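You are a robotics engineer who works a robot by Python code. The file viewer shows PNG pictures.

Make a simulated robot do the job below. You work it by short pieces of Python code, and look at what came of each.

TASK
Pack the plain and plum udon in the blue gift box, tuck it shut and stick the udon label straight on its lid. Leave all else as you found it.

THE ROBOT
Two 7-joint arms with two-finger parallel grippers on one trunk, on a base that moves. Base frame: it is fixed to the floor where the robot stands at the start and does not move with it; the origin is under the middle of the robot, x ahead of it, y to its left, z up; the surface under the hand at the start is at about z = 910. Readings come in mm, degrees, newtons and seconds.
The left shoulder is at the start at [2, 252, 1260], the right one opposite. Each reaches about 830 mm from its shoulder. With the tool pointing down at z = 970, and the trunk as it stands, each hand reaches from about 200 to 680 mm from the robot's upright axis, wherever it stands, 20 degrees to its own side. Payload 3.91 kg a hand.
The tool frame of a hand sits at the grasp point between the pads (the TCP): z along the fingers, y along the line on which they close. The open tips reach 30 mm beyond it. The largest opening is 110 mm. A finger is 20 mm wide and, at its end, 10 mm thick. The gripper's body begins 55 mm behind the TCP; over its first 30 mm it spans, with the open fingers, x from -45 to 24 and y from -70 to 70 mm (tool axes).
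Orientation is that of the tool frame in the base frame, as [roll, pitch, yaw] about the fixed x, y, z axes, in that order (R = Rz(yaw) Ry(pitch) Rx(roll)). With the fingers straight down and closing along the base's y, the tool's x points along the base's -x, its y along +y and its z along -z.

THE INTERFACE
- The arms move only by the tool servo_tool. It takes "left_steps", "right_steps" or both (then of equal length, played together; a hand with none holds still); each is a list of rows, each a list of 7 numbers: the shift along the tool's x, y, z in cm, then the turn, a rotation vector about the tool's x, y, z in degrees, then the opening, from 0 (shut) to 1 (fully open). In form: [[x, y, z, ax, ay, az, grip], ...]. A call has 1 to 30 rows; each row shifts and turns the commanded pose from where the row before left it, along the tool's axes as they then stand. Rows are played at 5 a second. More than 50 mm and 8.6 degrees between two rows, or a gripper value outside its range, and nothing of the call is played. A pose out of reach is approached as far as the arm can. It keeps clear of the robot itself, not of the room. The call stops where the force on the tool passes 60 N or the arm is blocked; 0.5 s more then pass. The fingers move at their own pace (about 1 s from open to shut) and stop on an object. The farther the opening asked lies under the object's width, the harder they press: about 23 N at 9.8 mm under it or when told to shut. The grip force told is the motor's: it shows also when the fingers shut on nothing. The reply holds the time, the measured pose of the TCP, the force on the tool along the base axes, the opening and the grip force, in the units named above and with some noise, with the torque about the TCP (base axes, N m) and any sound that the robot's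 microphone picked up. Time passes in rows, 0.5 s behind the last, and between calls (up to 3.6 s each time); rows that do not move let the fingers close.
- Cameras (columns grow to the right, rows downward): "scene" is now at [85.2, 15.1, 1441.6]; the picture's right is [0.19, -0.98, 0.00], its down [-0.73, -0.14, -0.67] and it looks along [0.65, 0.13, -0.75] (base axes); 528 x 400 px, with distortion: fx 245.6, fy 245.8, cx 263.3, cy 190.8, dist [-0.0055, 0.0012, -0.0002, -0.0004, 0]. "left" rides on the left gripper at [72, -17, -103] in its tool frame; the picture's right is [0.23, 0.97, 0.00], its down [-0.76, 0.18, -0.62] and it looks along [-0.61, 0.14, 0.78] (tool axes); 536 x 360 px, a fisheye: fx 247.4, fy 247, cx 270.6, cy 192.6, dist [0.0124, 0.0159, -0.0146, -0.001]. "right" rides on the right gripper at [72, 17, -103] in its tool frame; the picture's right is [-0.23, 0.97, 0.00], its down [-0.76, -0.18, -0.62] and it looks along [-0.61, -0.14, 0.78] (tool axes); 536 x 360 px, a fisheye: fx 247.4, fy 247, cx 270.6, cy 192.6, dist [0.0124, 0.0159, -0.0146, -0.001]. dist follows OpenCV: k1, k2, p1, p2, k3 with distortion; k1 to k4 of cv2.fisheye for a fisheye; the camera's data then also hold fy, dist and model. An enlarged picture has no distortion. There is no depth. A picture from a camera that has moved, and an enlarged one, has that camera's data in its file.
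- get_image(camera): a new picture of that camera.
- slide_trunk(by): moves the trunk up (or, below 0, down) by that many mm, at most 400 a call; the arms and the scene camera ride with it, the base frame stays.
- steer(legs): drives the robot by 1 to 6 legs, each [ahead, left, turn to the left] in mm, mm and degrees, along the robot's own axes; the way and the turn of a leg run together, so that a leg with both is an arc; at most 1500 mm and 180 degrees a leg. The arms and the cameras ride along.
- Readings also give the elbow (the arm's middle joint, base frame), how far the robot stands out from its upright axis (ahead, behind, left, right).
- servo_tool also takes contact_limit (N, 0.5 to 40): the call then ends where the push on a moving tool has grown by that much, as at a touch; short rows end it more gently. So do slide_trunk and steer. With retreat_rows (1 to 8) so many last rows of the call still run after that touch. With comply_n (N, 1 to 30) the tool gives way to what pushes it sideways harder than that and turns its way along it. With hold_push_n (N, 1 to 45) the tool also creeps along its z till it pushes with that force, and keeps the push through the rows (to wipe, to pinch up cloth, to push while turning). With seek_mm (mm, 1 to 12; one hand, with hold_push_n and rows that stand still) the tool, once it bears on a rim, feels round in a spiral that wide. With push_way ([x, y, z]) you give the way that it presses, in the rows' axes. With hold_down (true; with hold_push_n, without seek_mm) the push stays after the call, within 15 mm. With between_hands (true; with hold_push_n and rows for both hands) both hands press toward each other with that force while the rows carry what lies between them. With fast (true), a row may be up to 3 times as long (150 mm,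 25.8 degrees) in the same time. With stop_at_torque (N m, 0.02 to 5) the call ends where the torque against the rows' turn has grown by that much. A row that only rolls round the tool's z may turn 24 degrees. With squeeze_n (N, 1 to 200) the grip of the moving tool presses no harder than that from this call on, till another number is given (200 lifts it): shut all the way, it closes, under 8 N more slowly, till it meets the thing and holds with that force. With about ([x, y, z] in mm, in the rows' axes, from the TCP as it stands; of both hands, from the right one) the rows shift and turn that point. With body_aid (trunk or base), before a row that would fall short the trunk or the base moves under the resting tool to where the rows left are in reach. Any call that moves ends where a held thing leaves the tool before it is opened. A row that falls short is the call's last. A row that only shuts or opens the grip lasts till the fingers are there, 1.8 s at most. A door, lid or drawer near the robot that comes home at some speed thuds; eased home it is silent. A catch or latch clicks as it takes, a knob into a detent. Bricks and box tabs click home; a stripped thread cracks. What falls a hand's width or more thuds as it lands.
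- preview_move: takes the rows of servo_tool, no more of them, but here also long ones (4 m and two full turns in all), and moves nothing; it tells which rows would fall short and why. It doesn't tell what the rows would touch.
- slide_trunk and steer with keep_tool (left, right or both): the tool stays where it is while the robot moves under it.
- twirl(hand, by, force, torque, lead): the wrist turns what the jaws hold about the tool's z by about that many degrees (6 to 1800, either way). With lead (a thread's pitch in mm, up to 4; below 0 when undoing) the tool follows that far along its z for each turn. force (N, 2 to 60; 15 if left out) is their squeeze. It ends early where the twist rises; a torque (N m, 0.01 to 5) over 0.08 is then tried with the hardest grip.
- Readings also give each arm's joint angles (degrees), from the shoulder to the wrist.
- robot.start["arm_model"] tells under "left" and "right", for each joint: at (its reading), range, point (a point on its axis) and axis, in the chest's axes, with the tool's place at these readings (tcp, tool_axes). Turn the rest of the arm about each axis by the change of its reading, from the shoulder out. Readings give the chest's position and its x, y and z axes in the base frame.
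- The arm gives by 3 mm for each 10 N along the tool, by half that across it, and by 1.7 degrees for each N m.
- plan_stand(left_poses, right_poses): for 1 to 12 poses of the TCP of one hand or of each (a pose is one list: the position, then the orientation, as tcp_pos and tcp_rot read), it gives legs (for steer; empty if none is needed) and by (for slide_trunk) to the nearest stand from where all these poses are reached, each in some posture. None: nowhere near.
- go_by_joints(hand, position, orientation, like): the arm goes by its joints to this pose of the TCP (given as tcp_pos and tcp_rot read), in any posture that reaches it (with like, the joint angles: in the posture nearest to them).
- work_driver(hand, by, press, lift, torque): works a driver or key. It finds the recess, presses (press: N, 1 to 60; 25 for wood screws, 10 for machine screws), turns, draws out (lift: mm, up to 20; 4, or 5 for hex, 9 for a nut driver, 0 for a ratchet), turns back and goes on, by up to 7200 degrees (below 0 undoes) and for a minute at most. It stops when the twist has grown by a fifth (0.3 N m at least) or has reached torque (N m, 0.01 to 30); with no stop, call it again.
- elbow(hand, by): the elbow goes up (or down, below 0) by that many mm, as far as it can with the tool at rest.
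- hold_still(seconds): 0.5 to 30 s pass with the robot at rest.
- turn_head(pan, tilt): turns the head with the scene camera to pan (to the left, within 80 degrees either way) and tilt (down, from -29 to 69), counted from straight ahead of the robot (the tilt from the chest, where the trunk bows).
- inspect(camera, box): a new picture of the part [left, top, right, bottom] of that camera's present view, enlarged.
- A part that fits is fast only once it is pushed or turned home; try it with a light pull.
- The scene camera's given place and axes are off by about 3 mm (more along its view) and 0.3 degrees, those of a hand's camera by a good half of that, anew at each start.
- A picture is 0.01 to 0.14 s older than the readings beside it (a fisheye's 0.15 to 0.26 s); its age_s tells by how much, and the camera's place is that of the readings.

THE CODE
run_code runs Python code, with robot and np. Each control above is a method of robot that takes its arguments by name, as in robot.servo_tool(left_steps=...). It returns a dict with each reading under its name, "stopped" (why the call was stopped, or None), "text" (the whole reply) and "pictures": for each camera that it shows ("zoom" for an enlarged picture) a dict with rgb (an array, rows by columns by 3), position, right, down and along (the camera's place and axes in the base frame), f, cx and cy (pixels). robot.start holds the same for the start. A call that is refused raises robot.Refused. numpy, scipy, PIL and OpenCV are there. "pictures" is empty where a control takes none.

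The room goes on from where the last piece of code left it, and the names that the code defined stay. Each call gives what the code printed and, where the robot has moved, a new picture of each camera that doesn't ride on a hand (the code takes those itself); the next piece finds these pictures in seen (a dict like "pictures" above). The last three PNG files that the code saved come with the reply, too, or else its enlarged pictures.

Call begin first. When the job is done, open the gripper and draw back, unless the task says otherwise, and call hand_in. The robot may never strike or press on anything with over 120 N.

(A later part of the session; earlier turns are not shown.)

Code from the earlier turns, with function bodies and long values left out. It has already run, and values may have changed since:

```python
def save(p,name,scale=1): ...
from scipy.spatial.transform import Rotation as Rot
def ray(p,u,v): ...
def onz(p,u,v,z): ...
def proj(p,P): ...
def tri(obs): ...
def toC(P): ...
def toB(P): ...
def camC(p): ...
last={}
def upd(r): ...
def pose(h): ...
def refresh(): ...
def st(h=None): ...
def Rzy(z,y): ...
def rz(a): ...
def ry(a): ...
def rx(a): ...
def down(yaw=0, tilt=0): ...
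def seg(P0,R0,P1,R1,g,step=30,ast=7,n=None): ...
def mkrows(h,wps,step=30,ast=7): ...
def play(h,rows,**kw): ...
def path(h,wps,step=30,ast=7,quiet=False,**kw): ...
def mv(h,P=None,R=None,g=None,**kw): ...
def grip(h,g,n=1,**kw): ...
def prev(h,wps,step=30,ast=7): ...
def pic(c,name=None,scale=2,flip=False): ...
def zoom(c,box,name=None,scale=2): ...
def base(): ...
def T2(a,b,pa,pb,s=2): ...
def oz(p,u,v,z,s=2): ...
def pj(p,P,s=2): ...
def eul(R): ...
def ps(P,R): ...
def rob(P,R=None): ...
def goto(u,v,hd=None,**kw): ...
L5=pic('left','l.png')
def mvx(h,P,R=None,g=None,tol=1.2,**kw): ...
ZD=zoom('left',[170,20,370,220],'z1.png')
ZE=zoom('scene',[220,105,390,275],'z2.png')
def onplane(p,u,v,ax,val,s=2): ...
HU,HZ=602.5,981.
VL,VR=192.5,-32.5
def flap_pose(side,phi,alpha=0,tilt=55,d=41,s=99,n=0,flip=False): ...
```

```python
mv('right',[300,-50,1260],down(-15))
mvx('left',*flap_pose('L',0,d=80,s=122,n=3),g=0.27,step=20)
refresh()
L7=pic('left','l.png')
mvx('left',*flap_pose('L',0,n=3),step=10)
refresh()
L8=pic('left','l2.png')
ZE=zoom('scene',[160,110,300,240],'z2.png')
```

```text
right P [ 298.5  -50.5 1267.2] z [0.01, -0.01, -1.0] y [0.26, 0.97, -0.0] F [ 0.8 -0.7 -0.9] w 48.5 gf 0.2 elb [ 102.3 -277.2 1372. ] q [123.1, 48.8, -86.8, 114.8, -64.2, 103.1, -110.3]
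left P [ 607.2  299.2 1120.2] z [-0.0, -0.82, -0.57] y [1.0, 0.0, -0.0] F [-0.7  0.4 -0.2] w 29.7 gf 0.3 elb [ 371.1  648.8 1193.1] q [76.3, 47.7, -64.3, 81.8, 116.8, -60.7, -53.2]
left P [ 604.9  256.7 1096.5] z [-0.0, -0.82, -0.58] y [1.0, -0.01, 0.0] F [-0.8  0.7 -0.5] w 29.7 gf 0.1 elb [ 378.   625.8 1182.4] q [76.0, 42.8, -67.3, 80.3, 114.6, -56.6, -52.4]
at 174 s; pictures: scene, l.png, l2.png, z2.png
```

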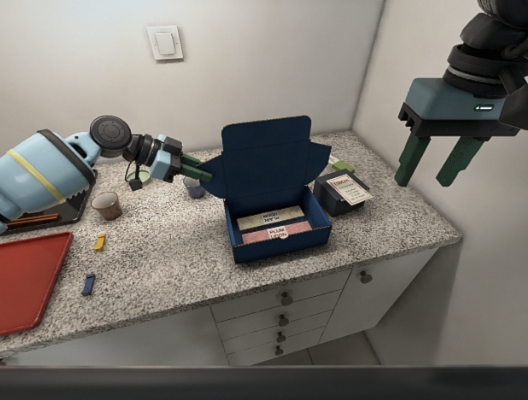

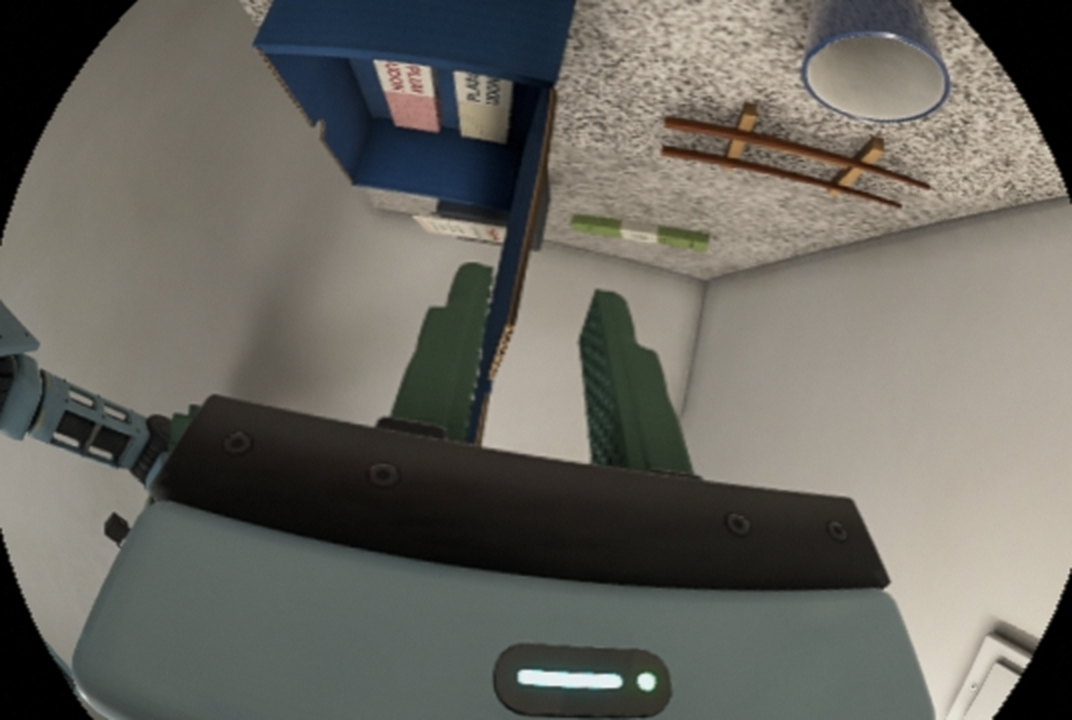

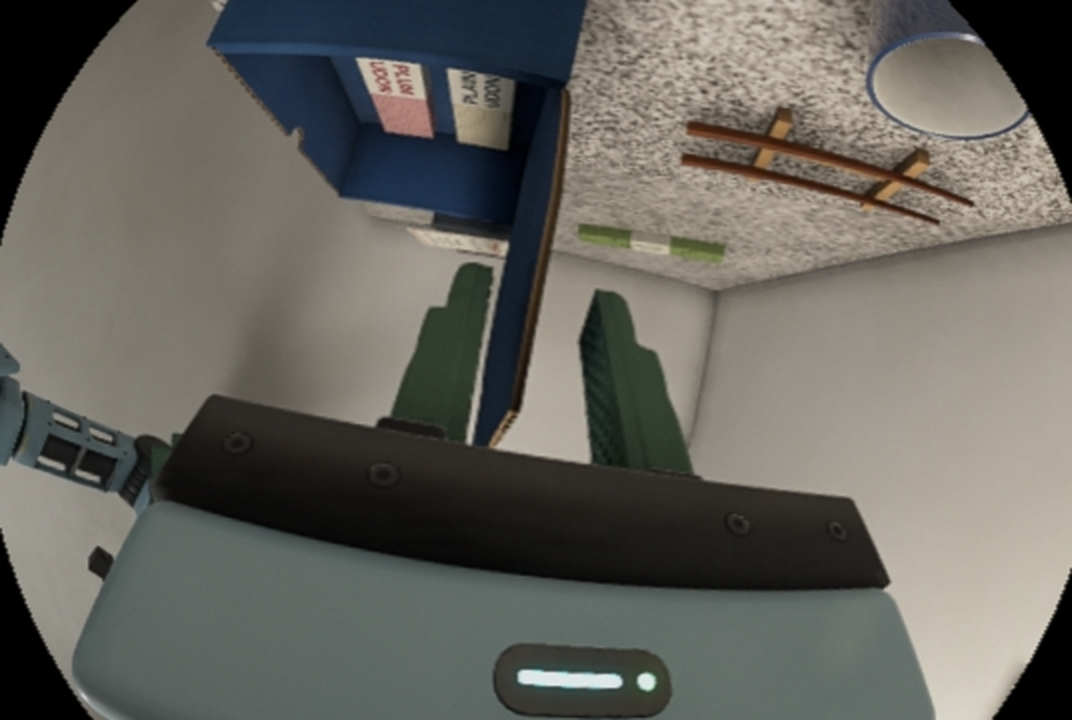

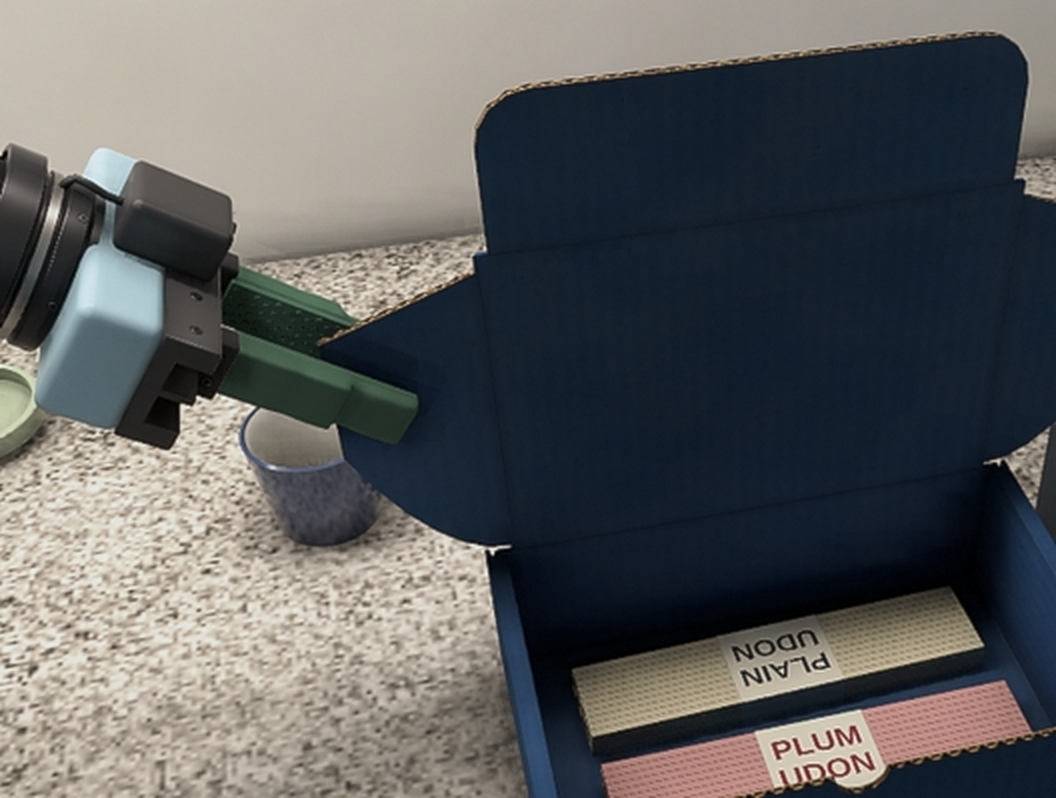

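```python
print(onplane(L8,514,412,1,256),onplane(L8,545,262,1,256),onplane(L7,507,328,1,256),T2((507,328),(514,412),L7,L8))
print('box BL top',oz(L8,570,80,981))
```

```text
[ 599.4  256.  1112.8] [ 600.   256.  1073.1] [ 598.5  256.  1110.9] (array([ 598.1,  268.3, 1111.5]), [0.2, 0.2])
box BL top [601.  197.9 981. ]
at 174 s; pictures: none, as the robot has not moved
```

```python
HU=601.
mvx('left',*flap_pose('L',0,n=0))
grip('left',0.0,n=2,squeeze_n=6)
path('left',[flap_pose('L',p) for p in range(5,46,5)])
refresh(); st('left'); print(last['left_ft_torque'])
L8=pic('left','l2.png')
ZF=zoom('scene',[180,110,340,270],'z2.png')
```

```text
left P [ 600.6  257.6 1096.7] z [0.0, -0.82, -0.57] y [1.0, -0.0, 0.0] F [ 0.3 -0.5  0.2] w 29.7 gf 0.1 elb [ 382.8  627.4 1181.1] q [75.8, 43.5, -67.3, 81.6, 114.1, -55.9, -51.2]
left P [ 600.4  257.7 1096.8] z [-0.0, -0.82, -0.57] y [1.0, 0.0, -0.0] F [-0.4  0.2 -1. ] w 2.5 gf 23.3 elb [ 382.8  627.4 1181.1] q [75.8, 43.5, -67.2, 81.6, 114.1, -56.0, -51.2]
left P [ 555.2  238.6 1097.6] z [0.58, -0.58, -0.57] y [0.71, 0.71, -0.0] F [0.1 1.6 1.6] w 2.7 gf 7.1 elb [ 369.5  648.2 1179.2] q [74.9, 47.3, -74.3, 116.0, 40.2, -53.1, 47.0]
left P [ 555.2  238.7 1097.6] z [0.58, -0.58, -0.57] y [0.71, 0.7, -0.0] F [0.4 0.3 0.1] w 2.6 gf 6.6 elb [ 369.5  648.2 1179.2] q [74.9, 47.4, -74.2, 116.1, 40.4, -53.0, 46.8]
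[-0.02, 0.02, -0.06]
at 180 s; pictures: scene, l2.png, z2.png
```

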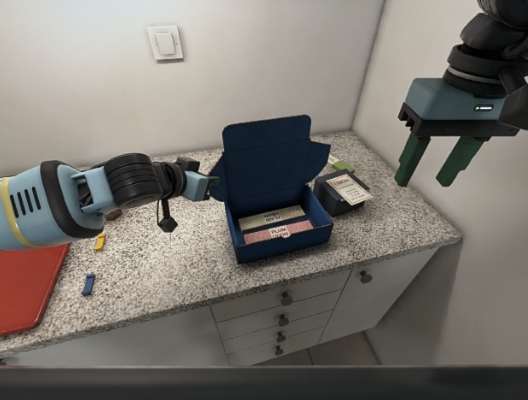

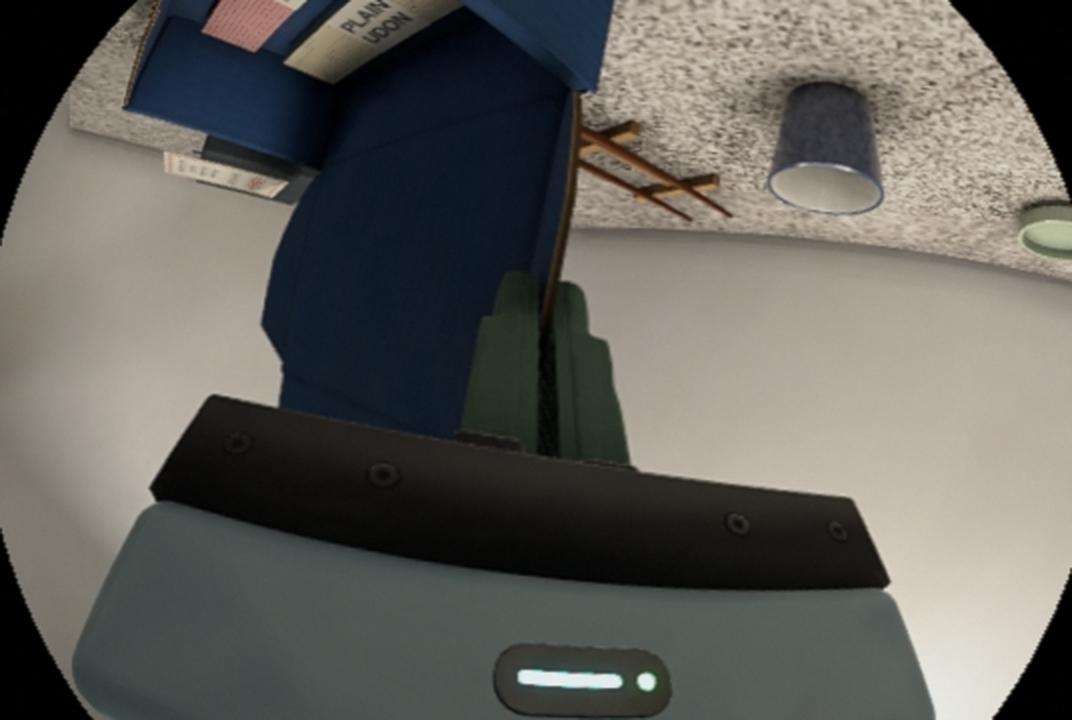

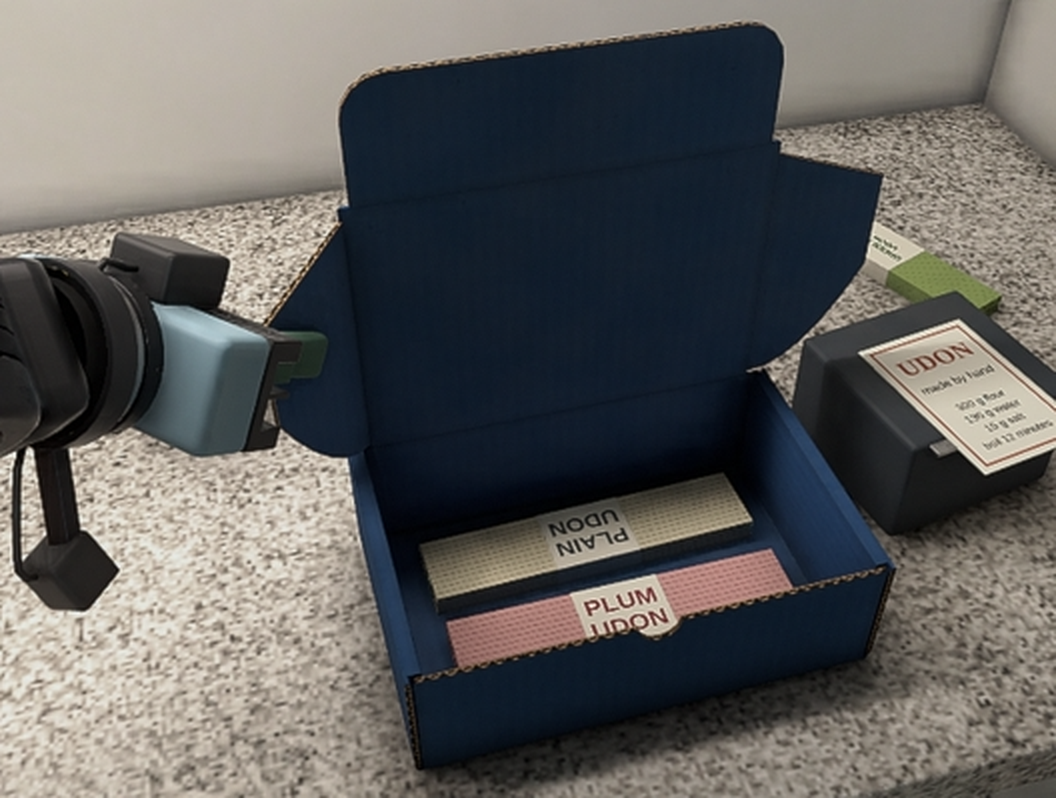

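```python
def boxm(p,FLt,FRt,BLt=None,BRt=None,z=980):
    a=oz(p,*FLt,z);b=oz(p,*FRt,z);d=a-b
    print('FL',a,'FR',b,'yaw',round(np.degrees(np.arctan2(-d[0],d[1])),1), '' if BLt is None else oz(p,*BLt,z),'' if BRt is None else oz(p,*BRt,z))
boxm(ZF,(408,679),(895,566),(349,458),(765,371))
path('left',[flap_pose('L',p) for p in range(50,81,5)])
refresh(); st('left'); print(last['left_ft_torque'])
L8=pic('left','l2.png')
ZF=zoom('scene',[180,110,340,270],'z2.png')
```

```text
FL [445.5 197.2 980. ] FR [449.2 -51.3 980. ] yaw 0.9 [597.3 202.5 980. ] [606.7 -46.9 980. ]
left P [ 537.8  205.2 1096.3] z [0.81, -0.14, -0.57] y [0.17, 0.99, 0.0] F [-1.2  0.6  0.1] w 2.7 gf 7.7 elb [ 397.4  534.  1151.3] q [74.2, 27.0, -75.5, 114.4, 18.1, -95.2, 79.6]
left P [ 537.8  205.3 1096.4] z [0.81, -0.14, -0.57] y [0.17, 0.99, 0.0] F [-0.1  0.3 -0.1] w 2.6 gf 6.8 elb [ 397.4  534.  1151.3] q [74.1, 27.1, -75.5, 114.4, 18.1, -95.1, 79.5]
[-0.03, 0.05, -0.08]
at 182 s; pictures: scene, l2.png, z2.png
```

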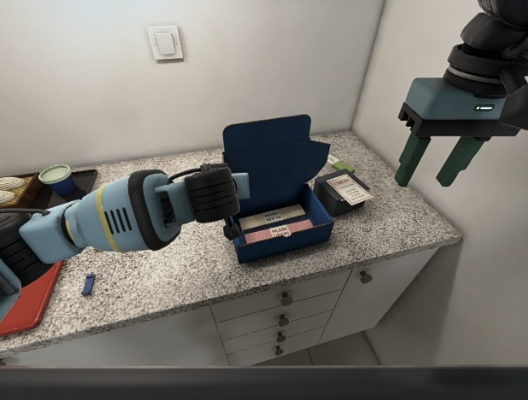

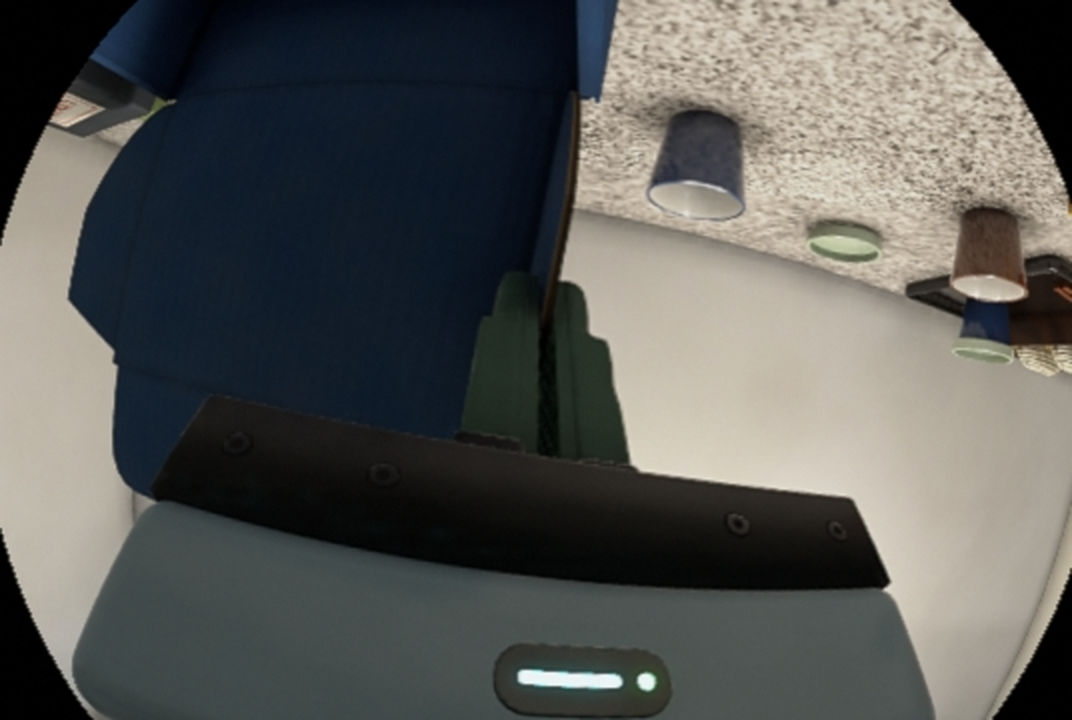

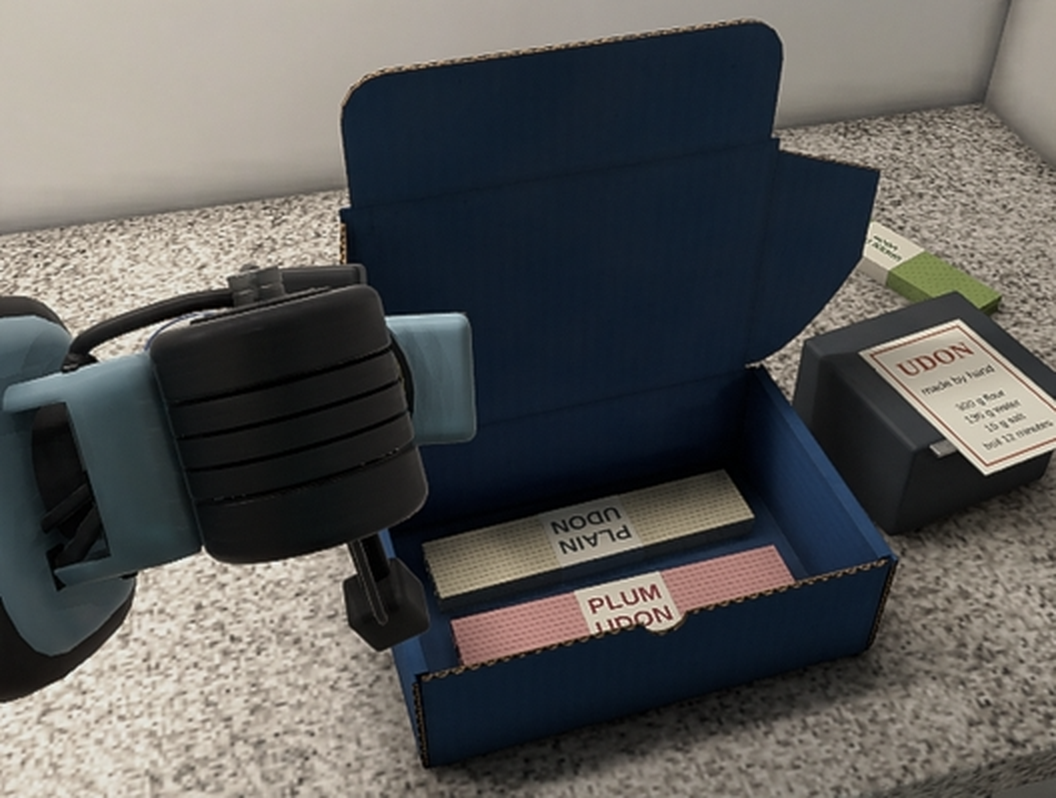

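```python
boxm(ZF,(417,676),(897,557))
path('left',[flap_pose('L',p) for p in range(85,101,5)])
refresh(); st('left'); print(last['left_ft_torque'])
grip('left',0.4,n=2)
L8=pic('left','l1.png')
grip('left',0.9,n=2)
robot.hold_still(seconds=1)
L9=pic('left','l2.png')
ZF=zoom('scene',[180,110,340,270],'z2.png')
```

```text
FL [446.2 192.9 980. ] FR [454.5 -55.1 980. ] yaw 1.9  
left P [ 533.8  179.4 1097.3] z [0.81, 0.15, -0.57] y [-0.18, 0.98, 0.0] F [0.5 1.2 0.1] w 2.7 gf 7.0 elb [ 396.9  452.5 1146.3] q [74.3, 12.9, -75.0, 101.4, 13.2, -112.8, 89.5]
left P [ 533.6  179.7 1097.3] z [0.81, 0.15, -0.57] y [-0.18, 0.98, 0.0] F [-0.7 -0.5 -0.3] w 2.7 gf 6.6 elb [ 396.9  454.3 1143.7] q [74.3, 13.0, -75.0, 101.6, 13.3, -112.6, 89.5]
[-0.02, -0.06, -0.1]
left P [ 534.9  180.2 1097.6] z [0.81, 0.14, -0.57] y [-0.18, 0.98, -0.0] F [0.5 1.  0.4] w 43.9 gf 0.3 elb [ 396.9  454.3 1143.7] q [74.3, 13.1, -75.0, 101.6, 13.3, -112.6, 89.4]
left P [ 534.9  180.1 1097.6] z [0.81, 0.14, -0.57] y [-0.18, 0.98, -0.0] F [ 0.3 -0.1  0. ] w 98.8 gf 0.0 elb [ 396.9  454.3 1143.7] q [74.3, 13.1, -75.0, 101.6, 13.2, -112.6, 89.4]
at 187 s; pictures: scene, l1.png, l2.png, z2.png
```

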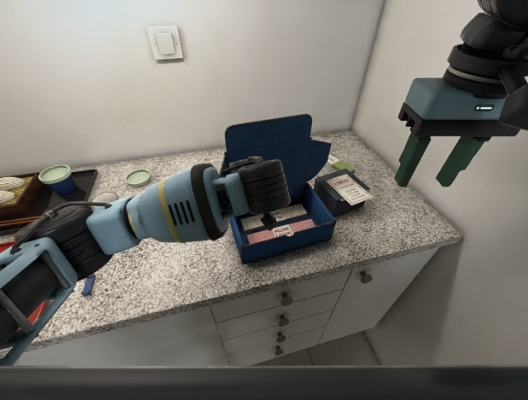

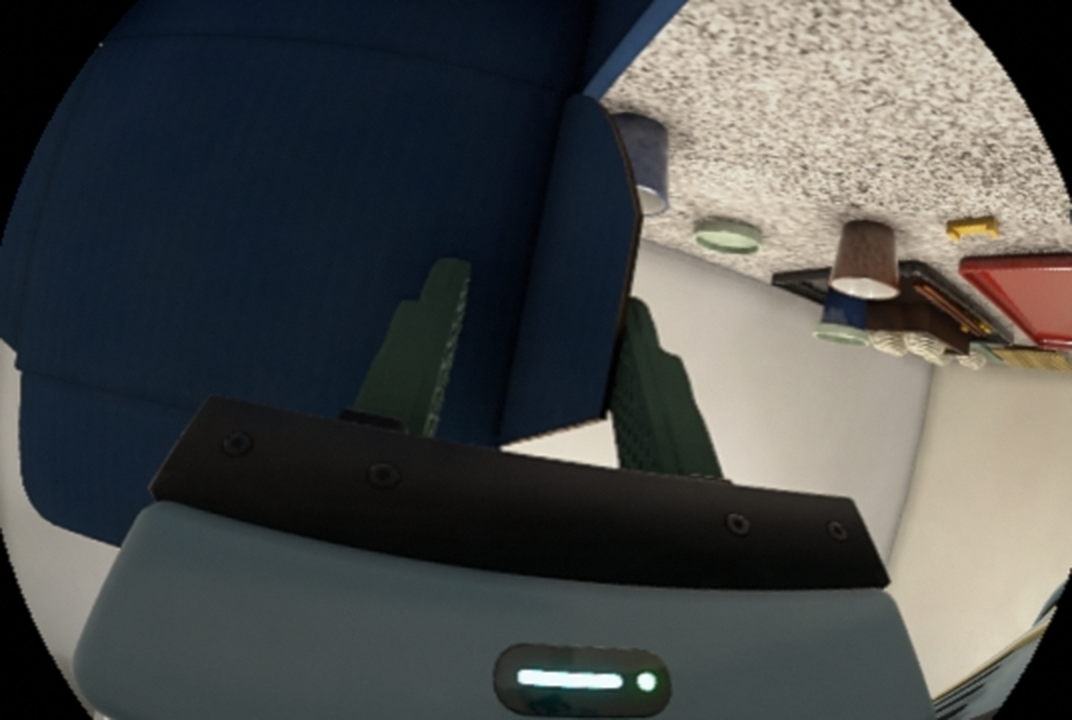

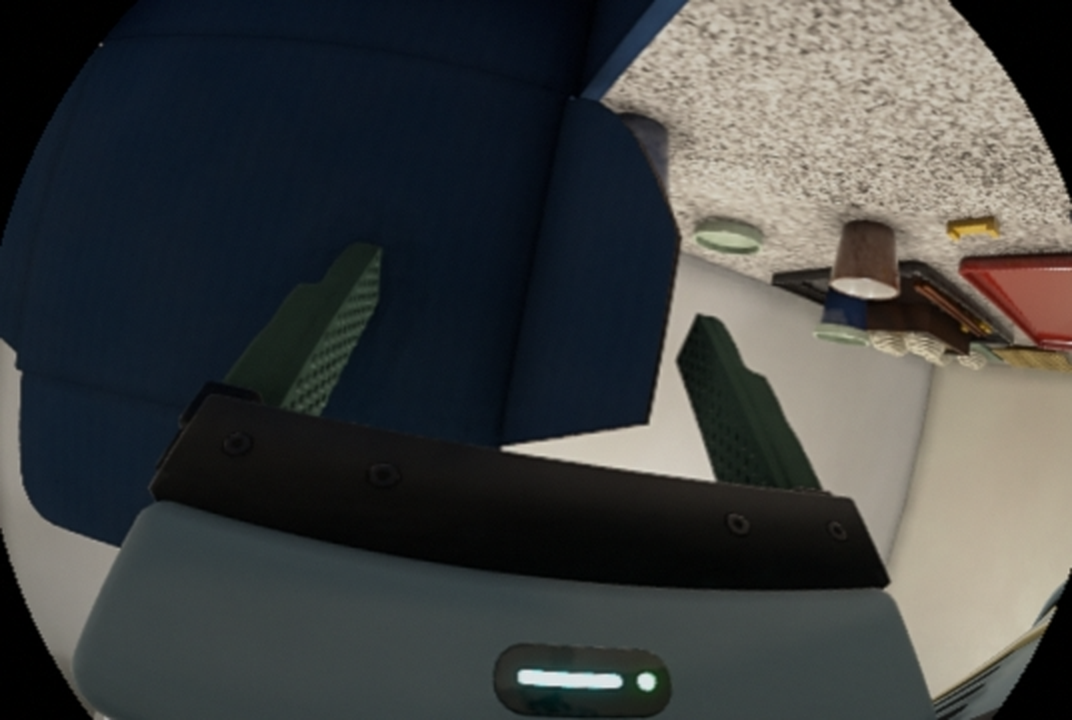

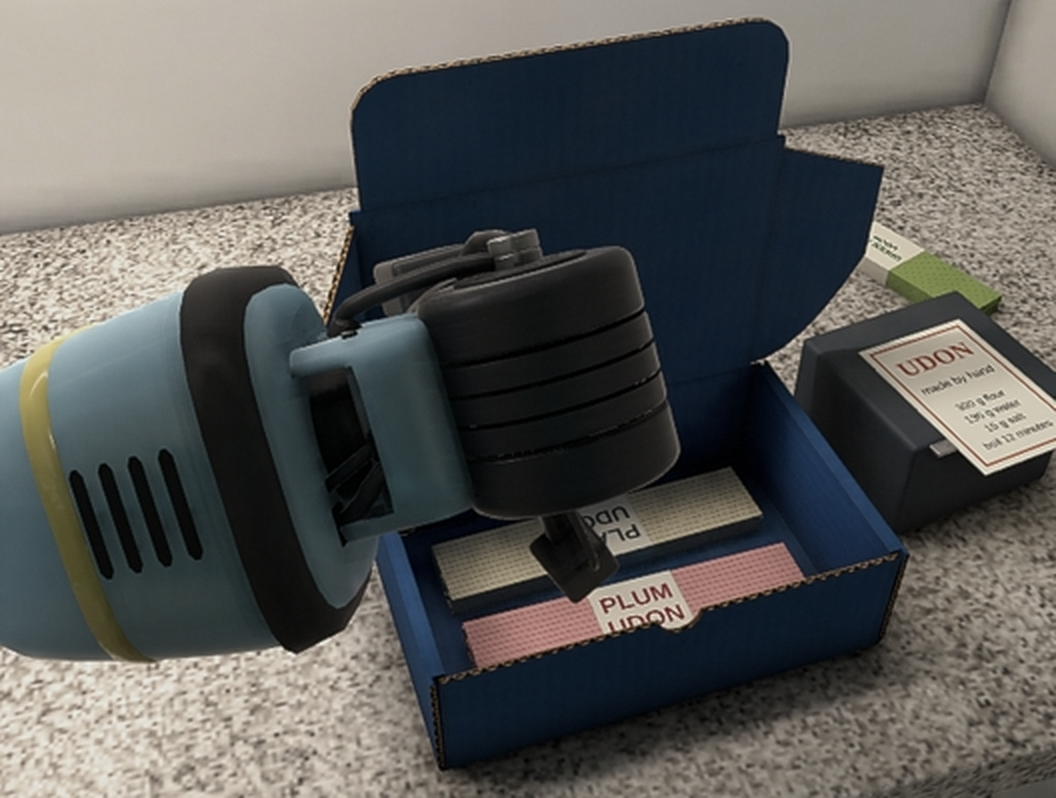

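```python
boxm(ZF,(430,679),(909,551),None,(770,362))
print('low',oz(L9,680,238,1049),'crease bottom',oz(L9,568,97,984),'BL',oz(L9,600,99,981))
print('tip',T2((649,423),(327,318),L9,ZF))
print('lidTL',oz(ZF,349,211,1136),'lidTR',oz(ZF,785,135,1136), T2((15,366),(785,135),L9,ZF))
print('low L8',oz(L8,640,215,1049))
```

```text
FL [443.1 187.3 980. ] FR [456.6 -62.9 980. ] yaw 3.1  [613.9 -53.  980. ]
low [ 550.5  224.3 1049. ] crease bottom [599.9 190.6 984. ] BL [597.4 204.  981. ]
tip (array([ 540.5,  211.1, 1114. ]), [8.1, 8.1])
lidTL [ 599.2  185.5 1136. ] lidTR [ 611.6  -39.7 1136. ] (array([ 609.1,  -36.9, 1138.6]), [1.4, 1.4])
low L8 [ 542.5  204.6 1049. ]
at 187 s; pictures: none, as the robot has not moved
```

```python
P,R=pose('left')
mv('left',P-60*R[:,2],R,step=15)
BX=dict(H=np.array([605.5,77.0]),psi=3.1)
def box2c(P,R=None,alpha=0):
    # P in lid frame (origin hinge centre, x back normal, y left, z along lid when upright)
    Q=rz(BX['psi'])@ry(-alpha)
    Pc=Q@np.array(P,float)+np.array([*BX['H'],HZ])
    return Pc if R is None else (Pc,Q@R)
def flap_pose(side,phi,alpha=0,tilt=65,d=43,s=99,n=0,flip=False):
    sg=1 if side=='L' else -1
    R=down(-90*sg,tilt)
    if flip: R=R@rz(180)
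    tip=np.array([n,sg*d,s]); P=tip-30*R[:,2]
    Q=rz(sg*phi); P=Q@P+np.array([0,sg*112.5,0]); R=Q@R
    return box2c(P,R,alpha)
mv('left',*flap_pose('L',50,d=105,s=125),g=0.3,step=20)
goto(-20,165,0,keep_tool='left')
upd(robot.turn_head(pan=-5,tilt=42))
prev('left',[flap_pose('L',50)]+[flap_pose('L',p) for p in (80,110,140)])
refresh()
L7=pic('left','l.png')
ZF=zoom('scene',[190,100,360,270],'z2.png')
```

```text
left P [ 488.3  170.7 1124. ] z [0.81, 0.14, -0.57] y [-0.18, 0.98, -0.0] F [-0.5  0.3 -0.2] w 98.8 gf 0.1 elb [ 414.5  440.8 1233.3] q [91.4, 11.8, -90.5, 107.4, 34.3, -114.7, 108.9]
left P [ 491.9  266.2 1118.2] z [0.73, -0.54, -0.43] y [0.6, 0.8, 0.0] F [ 0.4 -0.5  0.1] w 69.0 gf 0.1 elb [ 363.3  672.7 1253.3] q [96.1, 53.5, -103.3, 135.2, 14.3, -59.7, 86.1]
left P [ 492.6  267.2 1118.8] z [0.72, -0.54, -0.43] y [0.6, 0.8, 0.0] F [-0.1 -0.4  0.1] w 33.3 gf 0.0 elb [ 229.   642.7 1274.3] q [100.1, 46.9, -106.1, 117.6, 22.5, -34.3, 75.2]
right P [ 324.6  -47.7 1266.6] z [0.01, -0.01, -1.0] y [0.0, 1.0, -0.01] F [-1.1  0.4  0.3] w 48.5 gf 0.0 elb [ 194.9 -316.8 1372.7] q [123.1, 48.7, -86.9, 114.8, -64.2, 103.1, -110.3]
base [-16.6 168. ] hd 0.0 out [554.0, 280.0, 546.0, 547.0] trunk [-517.0, -2.0] chest [ -38.8  167.9 1263.7]
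left hand would fall short: row 18 (row 18: the arm would meet the robot's body; short by 7.0 mm and 6.0 degrees; no clear posture reaches the last pose from here; it does with the base 0.0 mm ahead and -100.0 to the left; it does with the tool turned by [-3.0, -6.0, -14.0] degrees about the base axes; with body_aid the robot looks for a place from which the rows are in reach)
at 197 s; pictures: scene, l.png, z2.png
```

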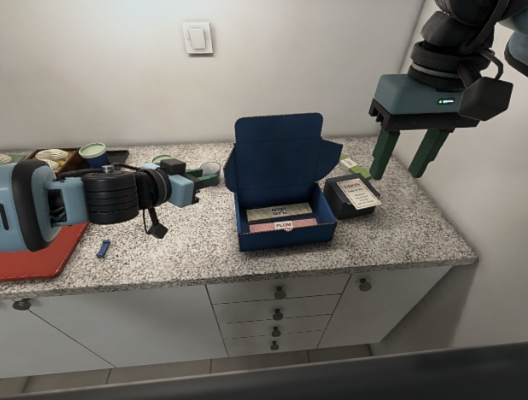

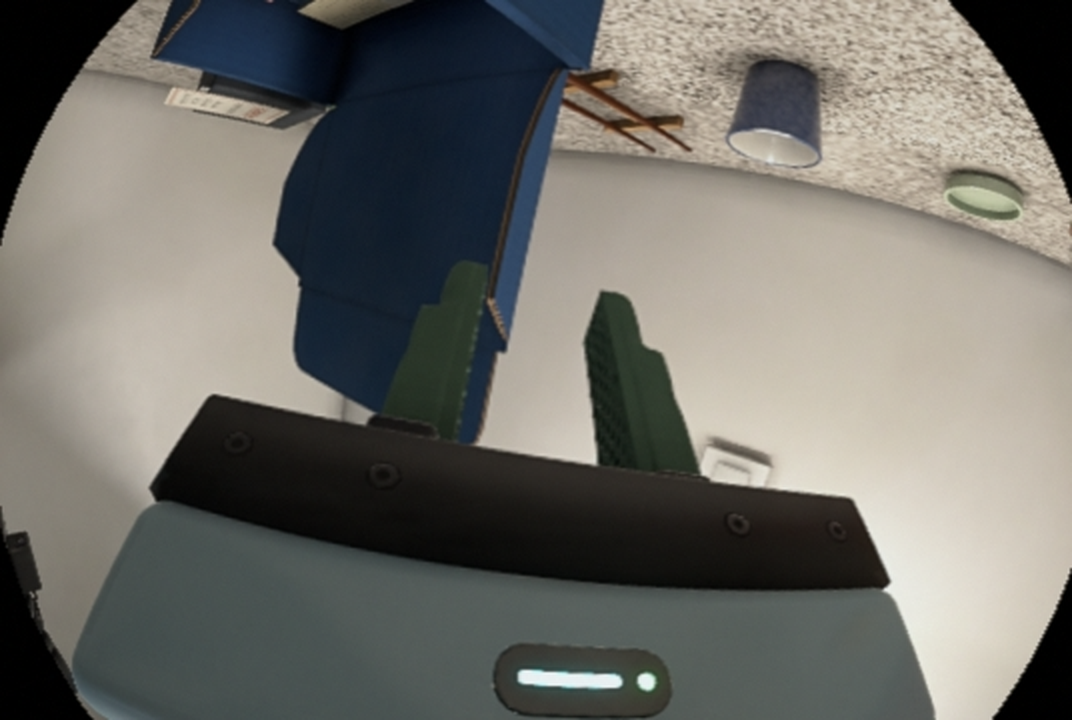

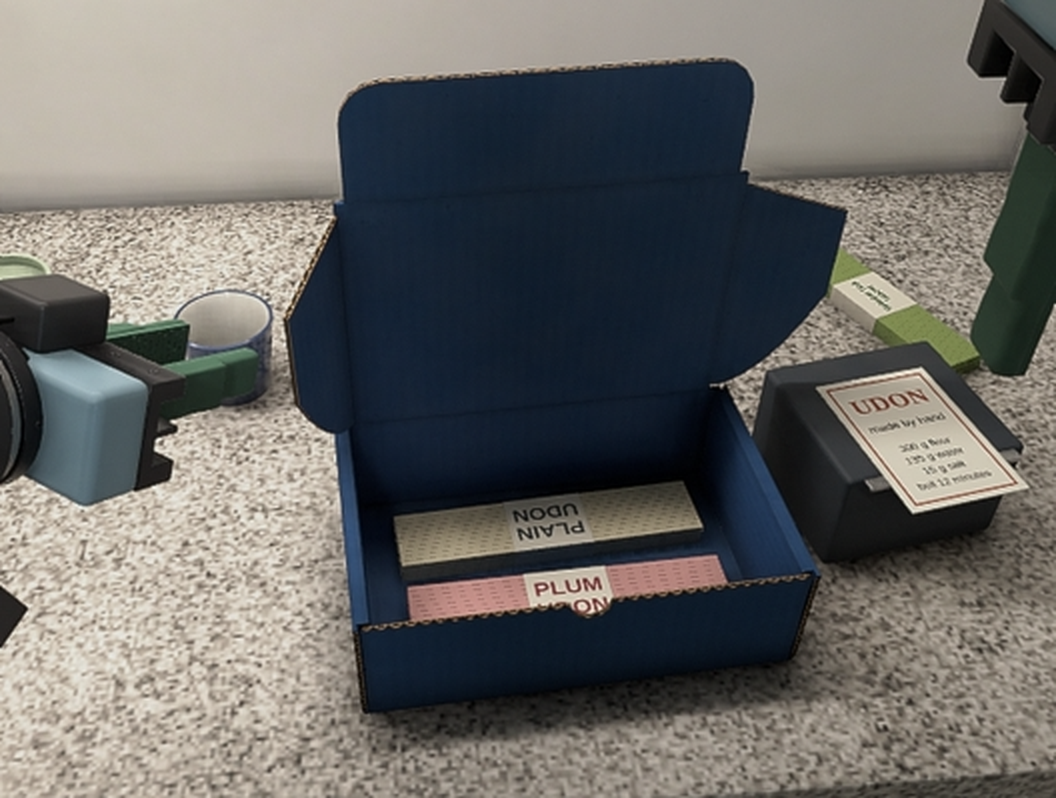

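```python
boxm(ZF,(355,628),(821,575),(336,433),(728,387))
print('tip',T2((491,300),(286,320),L7,ZF),'lidTL',T2((505,350),(335,205),L7,ZF),'lidTR',T2((298,284),(748,173),L7,ZF),'Rtip',T2((274,243),(847,211),L7,ZF))
print([round(x) for x in pj(L7,box2c([0,112.5,4]))[0]], pj(L7,box2c([0,112.5,155])))
for ph in (50,55,60):
    q=rz(ph)@np.array([0,63,125.5])+[0,112.5,0]; print(ph,pj(L7,box2c(q)),pj(ZF,box2c(q)))
```

```text
FL [442.2 188.2 980. ] FR [455.8 -61.4 980. ] yaw 3.1 [592.5 197.8 980. ] [614.2 -51.3 980. ]
tip (array([ 537.8,  214.1, 1109.5]), [2.5, 2.5]) lidTL (array([ 595.8,  187.1, 1138.3]), [1.8, 1.8]) lidTR (array([ 607.5,  -36.5, 1138.3]), [0.6, 0.6]) Rtip (array([ 612.5,  -99.8, 1108.3]), [0.7, 0.7])
[570, 71] [[510.9 343.9]]
50 [[531.7 295.8]] [[258.  309.3]]
55 [[517.9 293.1]] [[266.8 312.4]]
60 [[504.2 290.3]] [[276.1 315.1]]
at 197 s; pictures: none, as the robot has not moved
```

```python
BX=dict(H=np.array([604.,76.3]),psi=3.05)
mvx('left',*flap_pose('L',63,d=80,s=116),g=0.25,step=15)
mvx('left',*flap_pose('L',63),step=10)
L7=pic('left','l.png')
grip('left',0.0,n=2,squeeze_n=6)
path('left',[flap_pose('L',p) for p in np.linspace(66,124,16)])
refresh(); st('left'); print(last['left_ft_torque'])
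L8=pic('left','l1.png')
ZF=zoom('scene',[190,100,360,270],'z2.png')
```

```text
left P [ 499.6  232.2 1109.4] z [0.83, -0.37, -0.42] y [0.41, 0.91, -0.01] F [ 0.2 -0.4  0.5] w 27.1 gf 0.0 elb [ 263.2  594.5 1243.6] q [94.0, 36.8, -100.7, 116.5, 16.6, -55.6, 85.3]
left P [ 533.5  217.3 1092.3] z [0.83, -0.37, -0.42] y [0.4, 0.92, -0.01] F [-0.1 -0.9  0.4] w 27.1 gf 0.0 elb [ 274.2  574.3 1236.5] q [92.4, 32.4, -101.1, 107.7, 15.9, -51.3, 85.1]
left P [ 533.7  217.4 1092.4] z [0.83, -0.37, -0.42] y [0.41, 0.91, -0.0] F [0.5 0.4 0.5] w 2.8 gf 5.7 elb [ 274.2  574.3 1236.5] q [92.4, 32.5, -101.1, 107.7, 15.9, -51.0, 84.8]
left P [ 541.7  147.1 1092.6] z [0.73, 0.54, -0.42] y [-0.6, 0.8, 0.0] F [-0.5  1.   2.5] w 2.8 gf 5.3 elb [ 296.9  331.2 1204.3] q [86.4, -9.9, -93.2, 64.7, 20.1, -107.5, 104.8]
left P [ 541.7  147.  1092.5] z [0.73, 0.54, -0.42] y [-0.6, 0.8, 0.0] F [-0.6  1.3  1.8] w 2.8 gf 5.3 elb [ 296.9  331.2 1204.3] q [86.4, -9.9, -93.3, 64.8, 20.1, -107.5, 104.8]
[0.07, -0.05, -0.07]
at 208 s; pictures: scene, l.png, l1.png, z2.png
```

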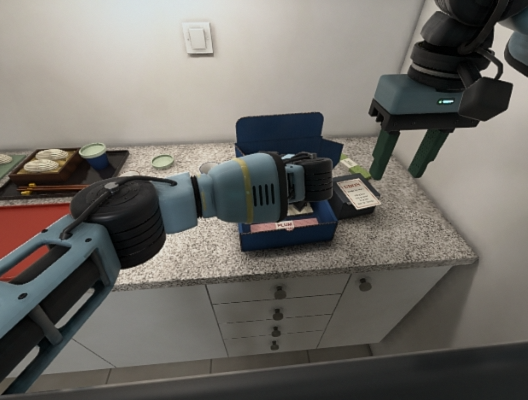

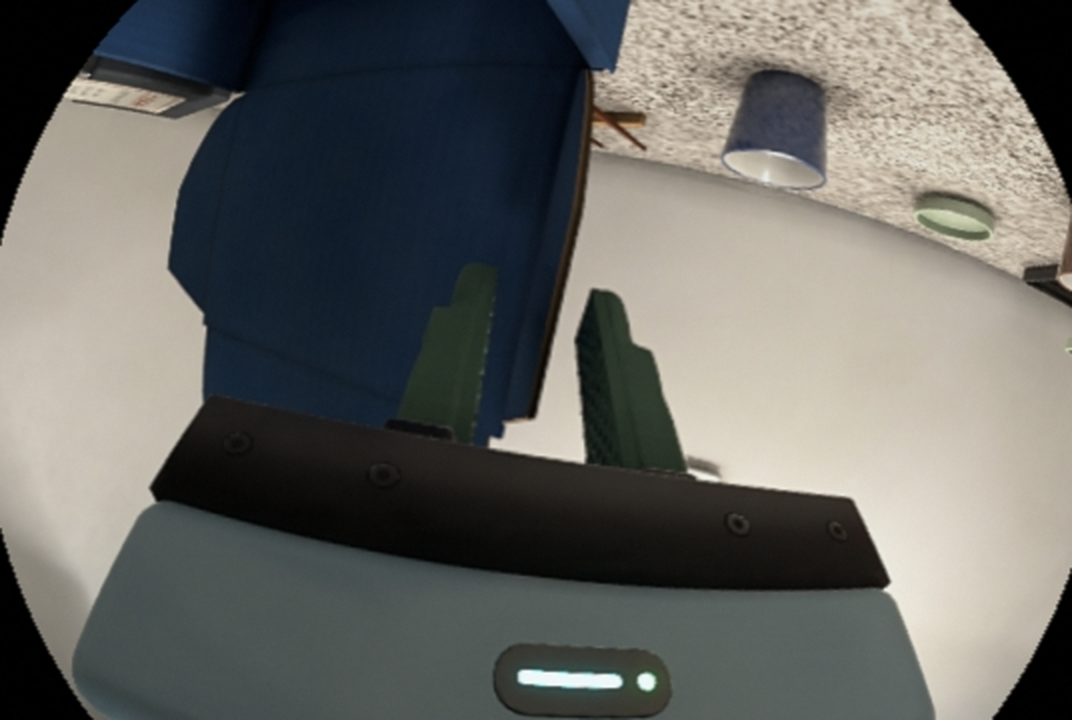

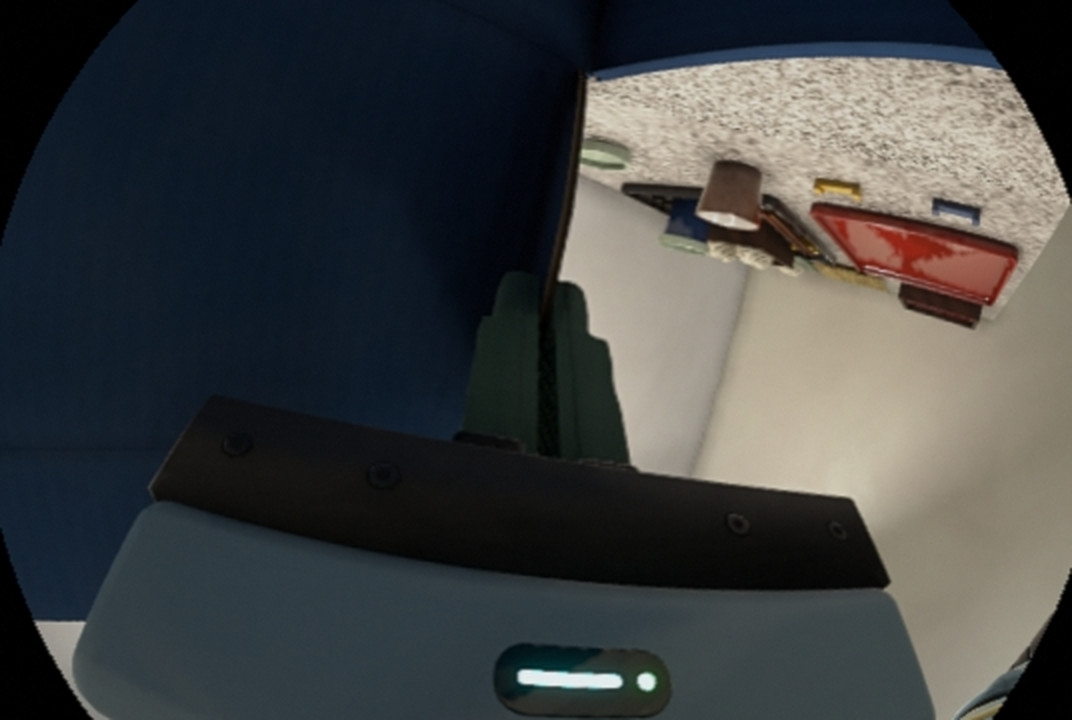

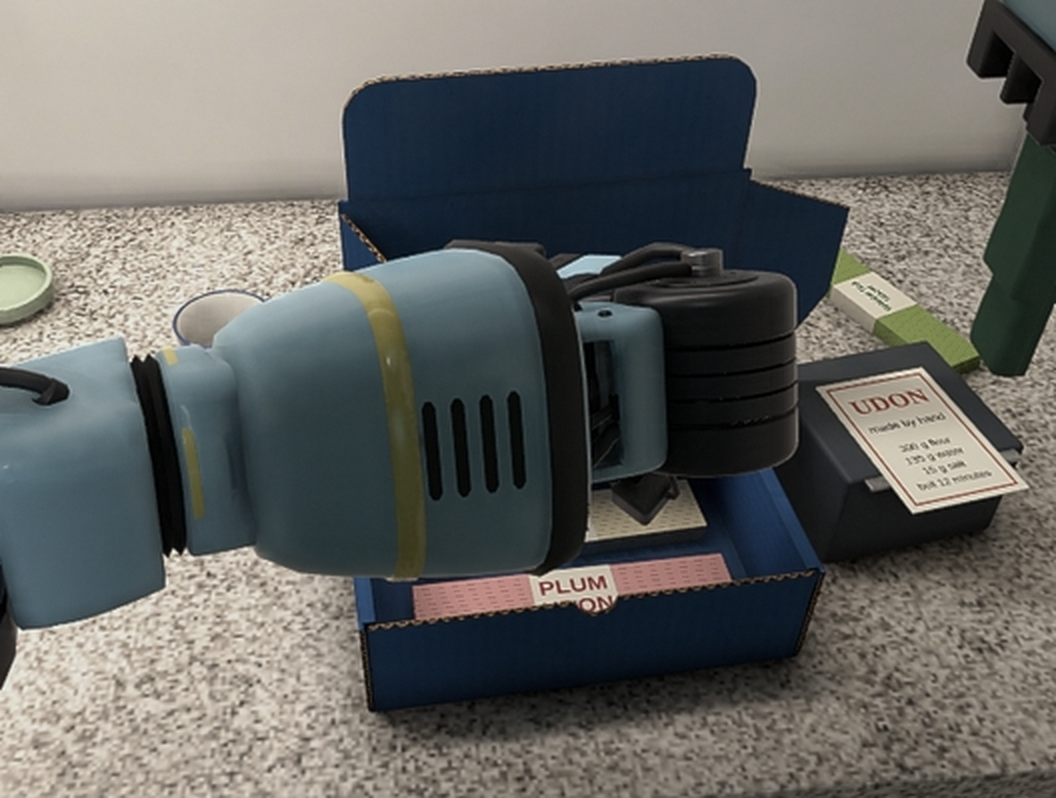

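```python
path('left',[flap_pose('L',p) for p in np.linspace(120,95,7)])
grip('left',0.4,n=2)
mv('left',*flap_pose('L',93,d=100,s=125),step=15)
mvx('left',*flap_pose('L',45,d=115,s=125),step=20)
refresh()
L7=pic('left','l.png')
ZF=zoom('scene',[190,100,360,270],'z2.png')
```

```text
left P [ 528.2  178.7 1092.8] z [0.9, 0.12, -0.43] y [-0.14, 0.99, -0.0] F [ 0.2 -0.4  0.4] w 2.8 gf 5.8 elb [ 311.8  457.5 1220. ] q [89.4, 11.6, -97.3, 97.1, 17.9, -90.5, 99.0]
left P [ 528.2  178.6 1093.1] z [0.9, 0.12, -0.43] y [-0.14, 0.99, -0.0] F [ 0.2 -0.2  0.2] w 43.6 gf 0.1 elb [ 311.8  457.5 1220. ] q [89.4, 11.6, -97.3, 97.1, 17.9, -90.6, 99.0]
left P [ 471.   176.3 1119.6] z [0.9, 0.1, -0.42] y [-0.11, 0.99, 0.0] F [-0.7  0.1  0.7] w 43.6 gf 0.1 elb [ 311.4  462.6 1228.1] q [91.2, 12.7, -96.0, 109.6, 19.3, -100.4, 100.4]
left P [ 491.4  283.  1118.9] z [0.68, -0.6, -0.42] y [0.67, 0.75, 0.0] F [ 0.2 -0.4  0.2] w 43.6 gf 0.1 elb [ 214.5  658.2 1274.2] q [101.2, 50.6, -107.5, 116.4, 27.3, -25.4, 67.5]
at 215 s; pictures: scene, l.png, z2.png
```

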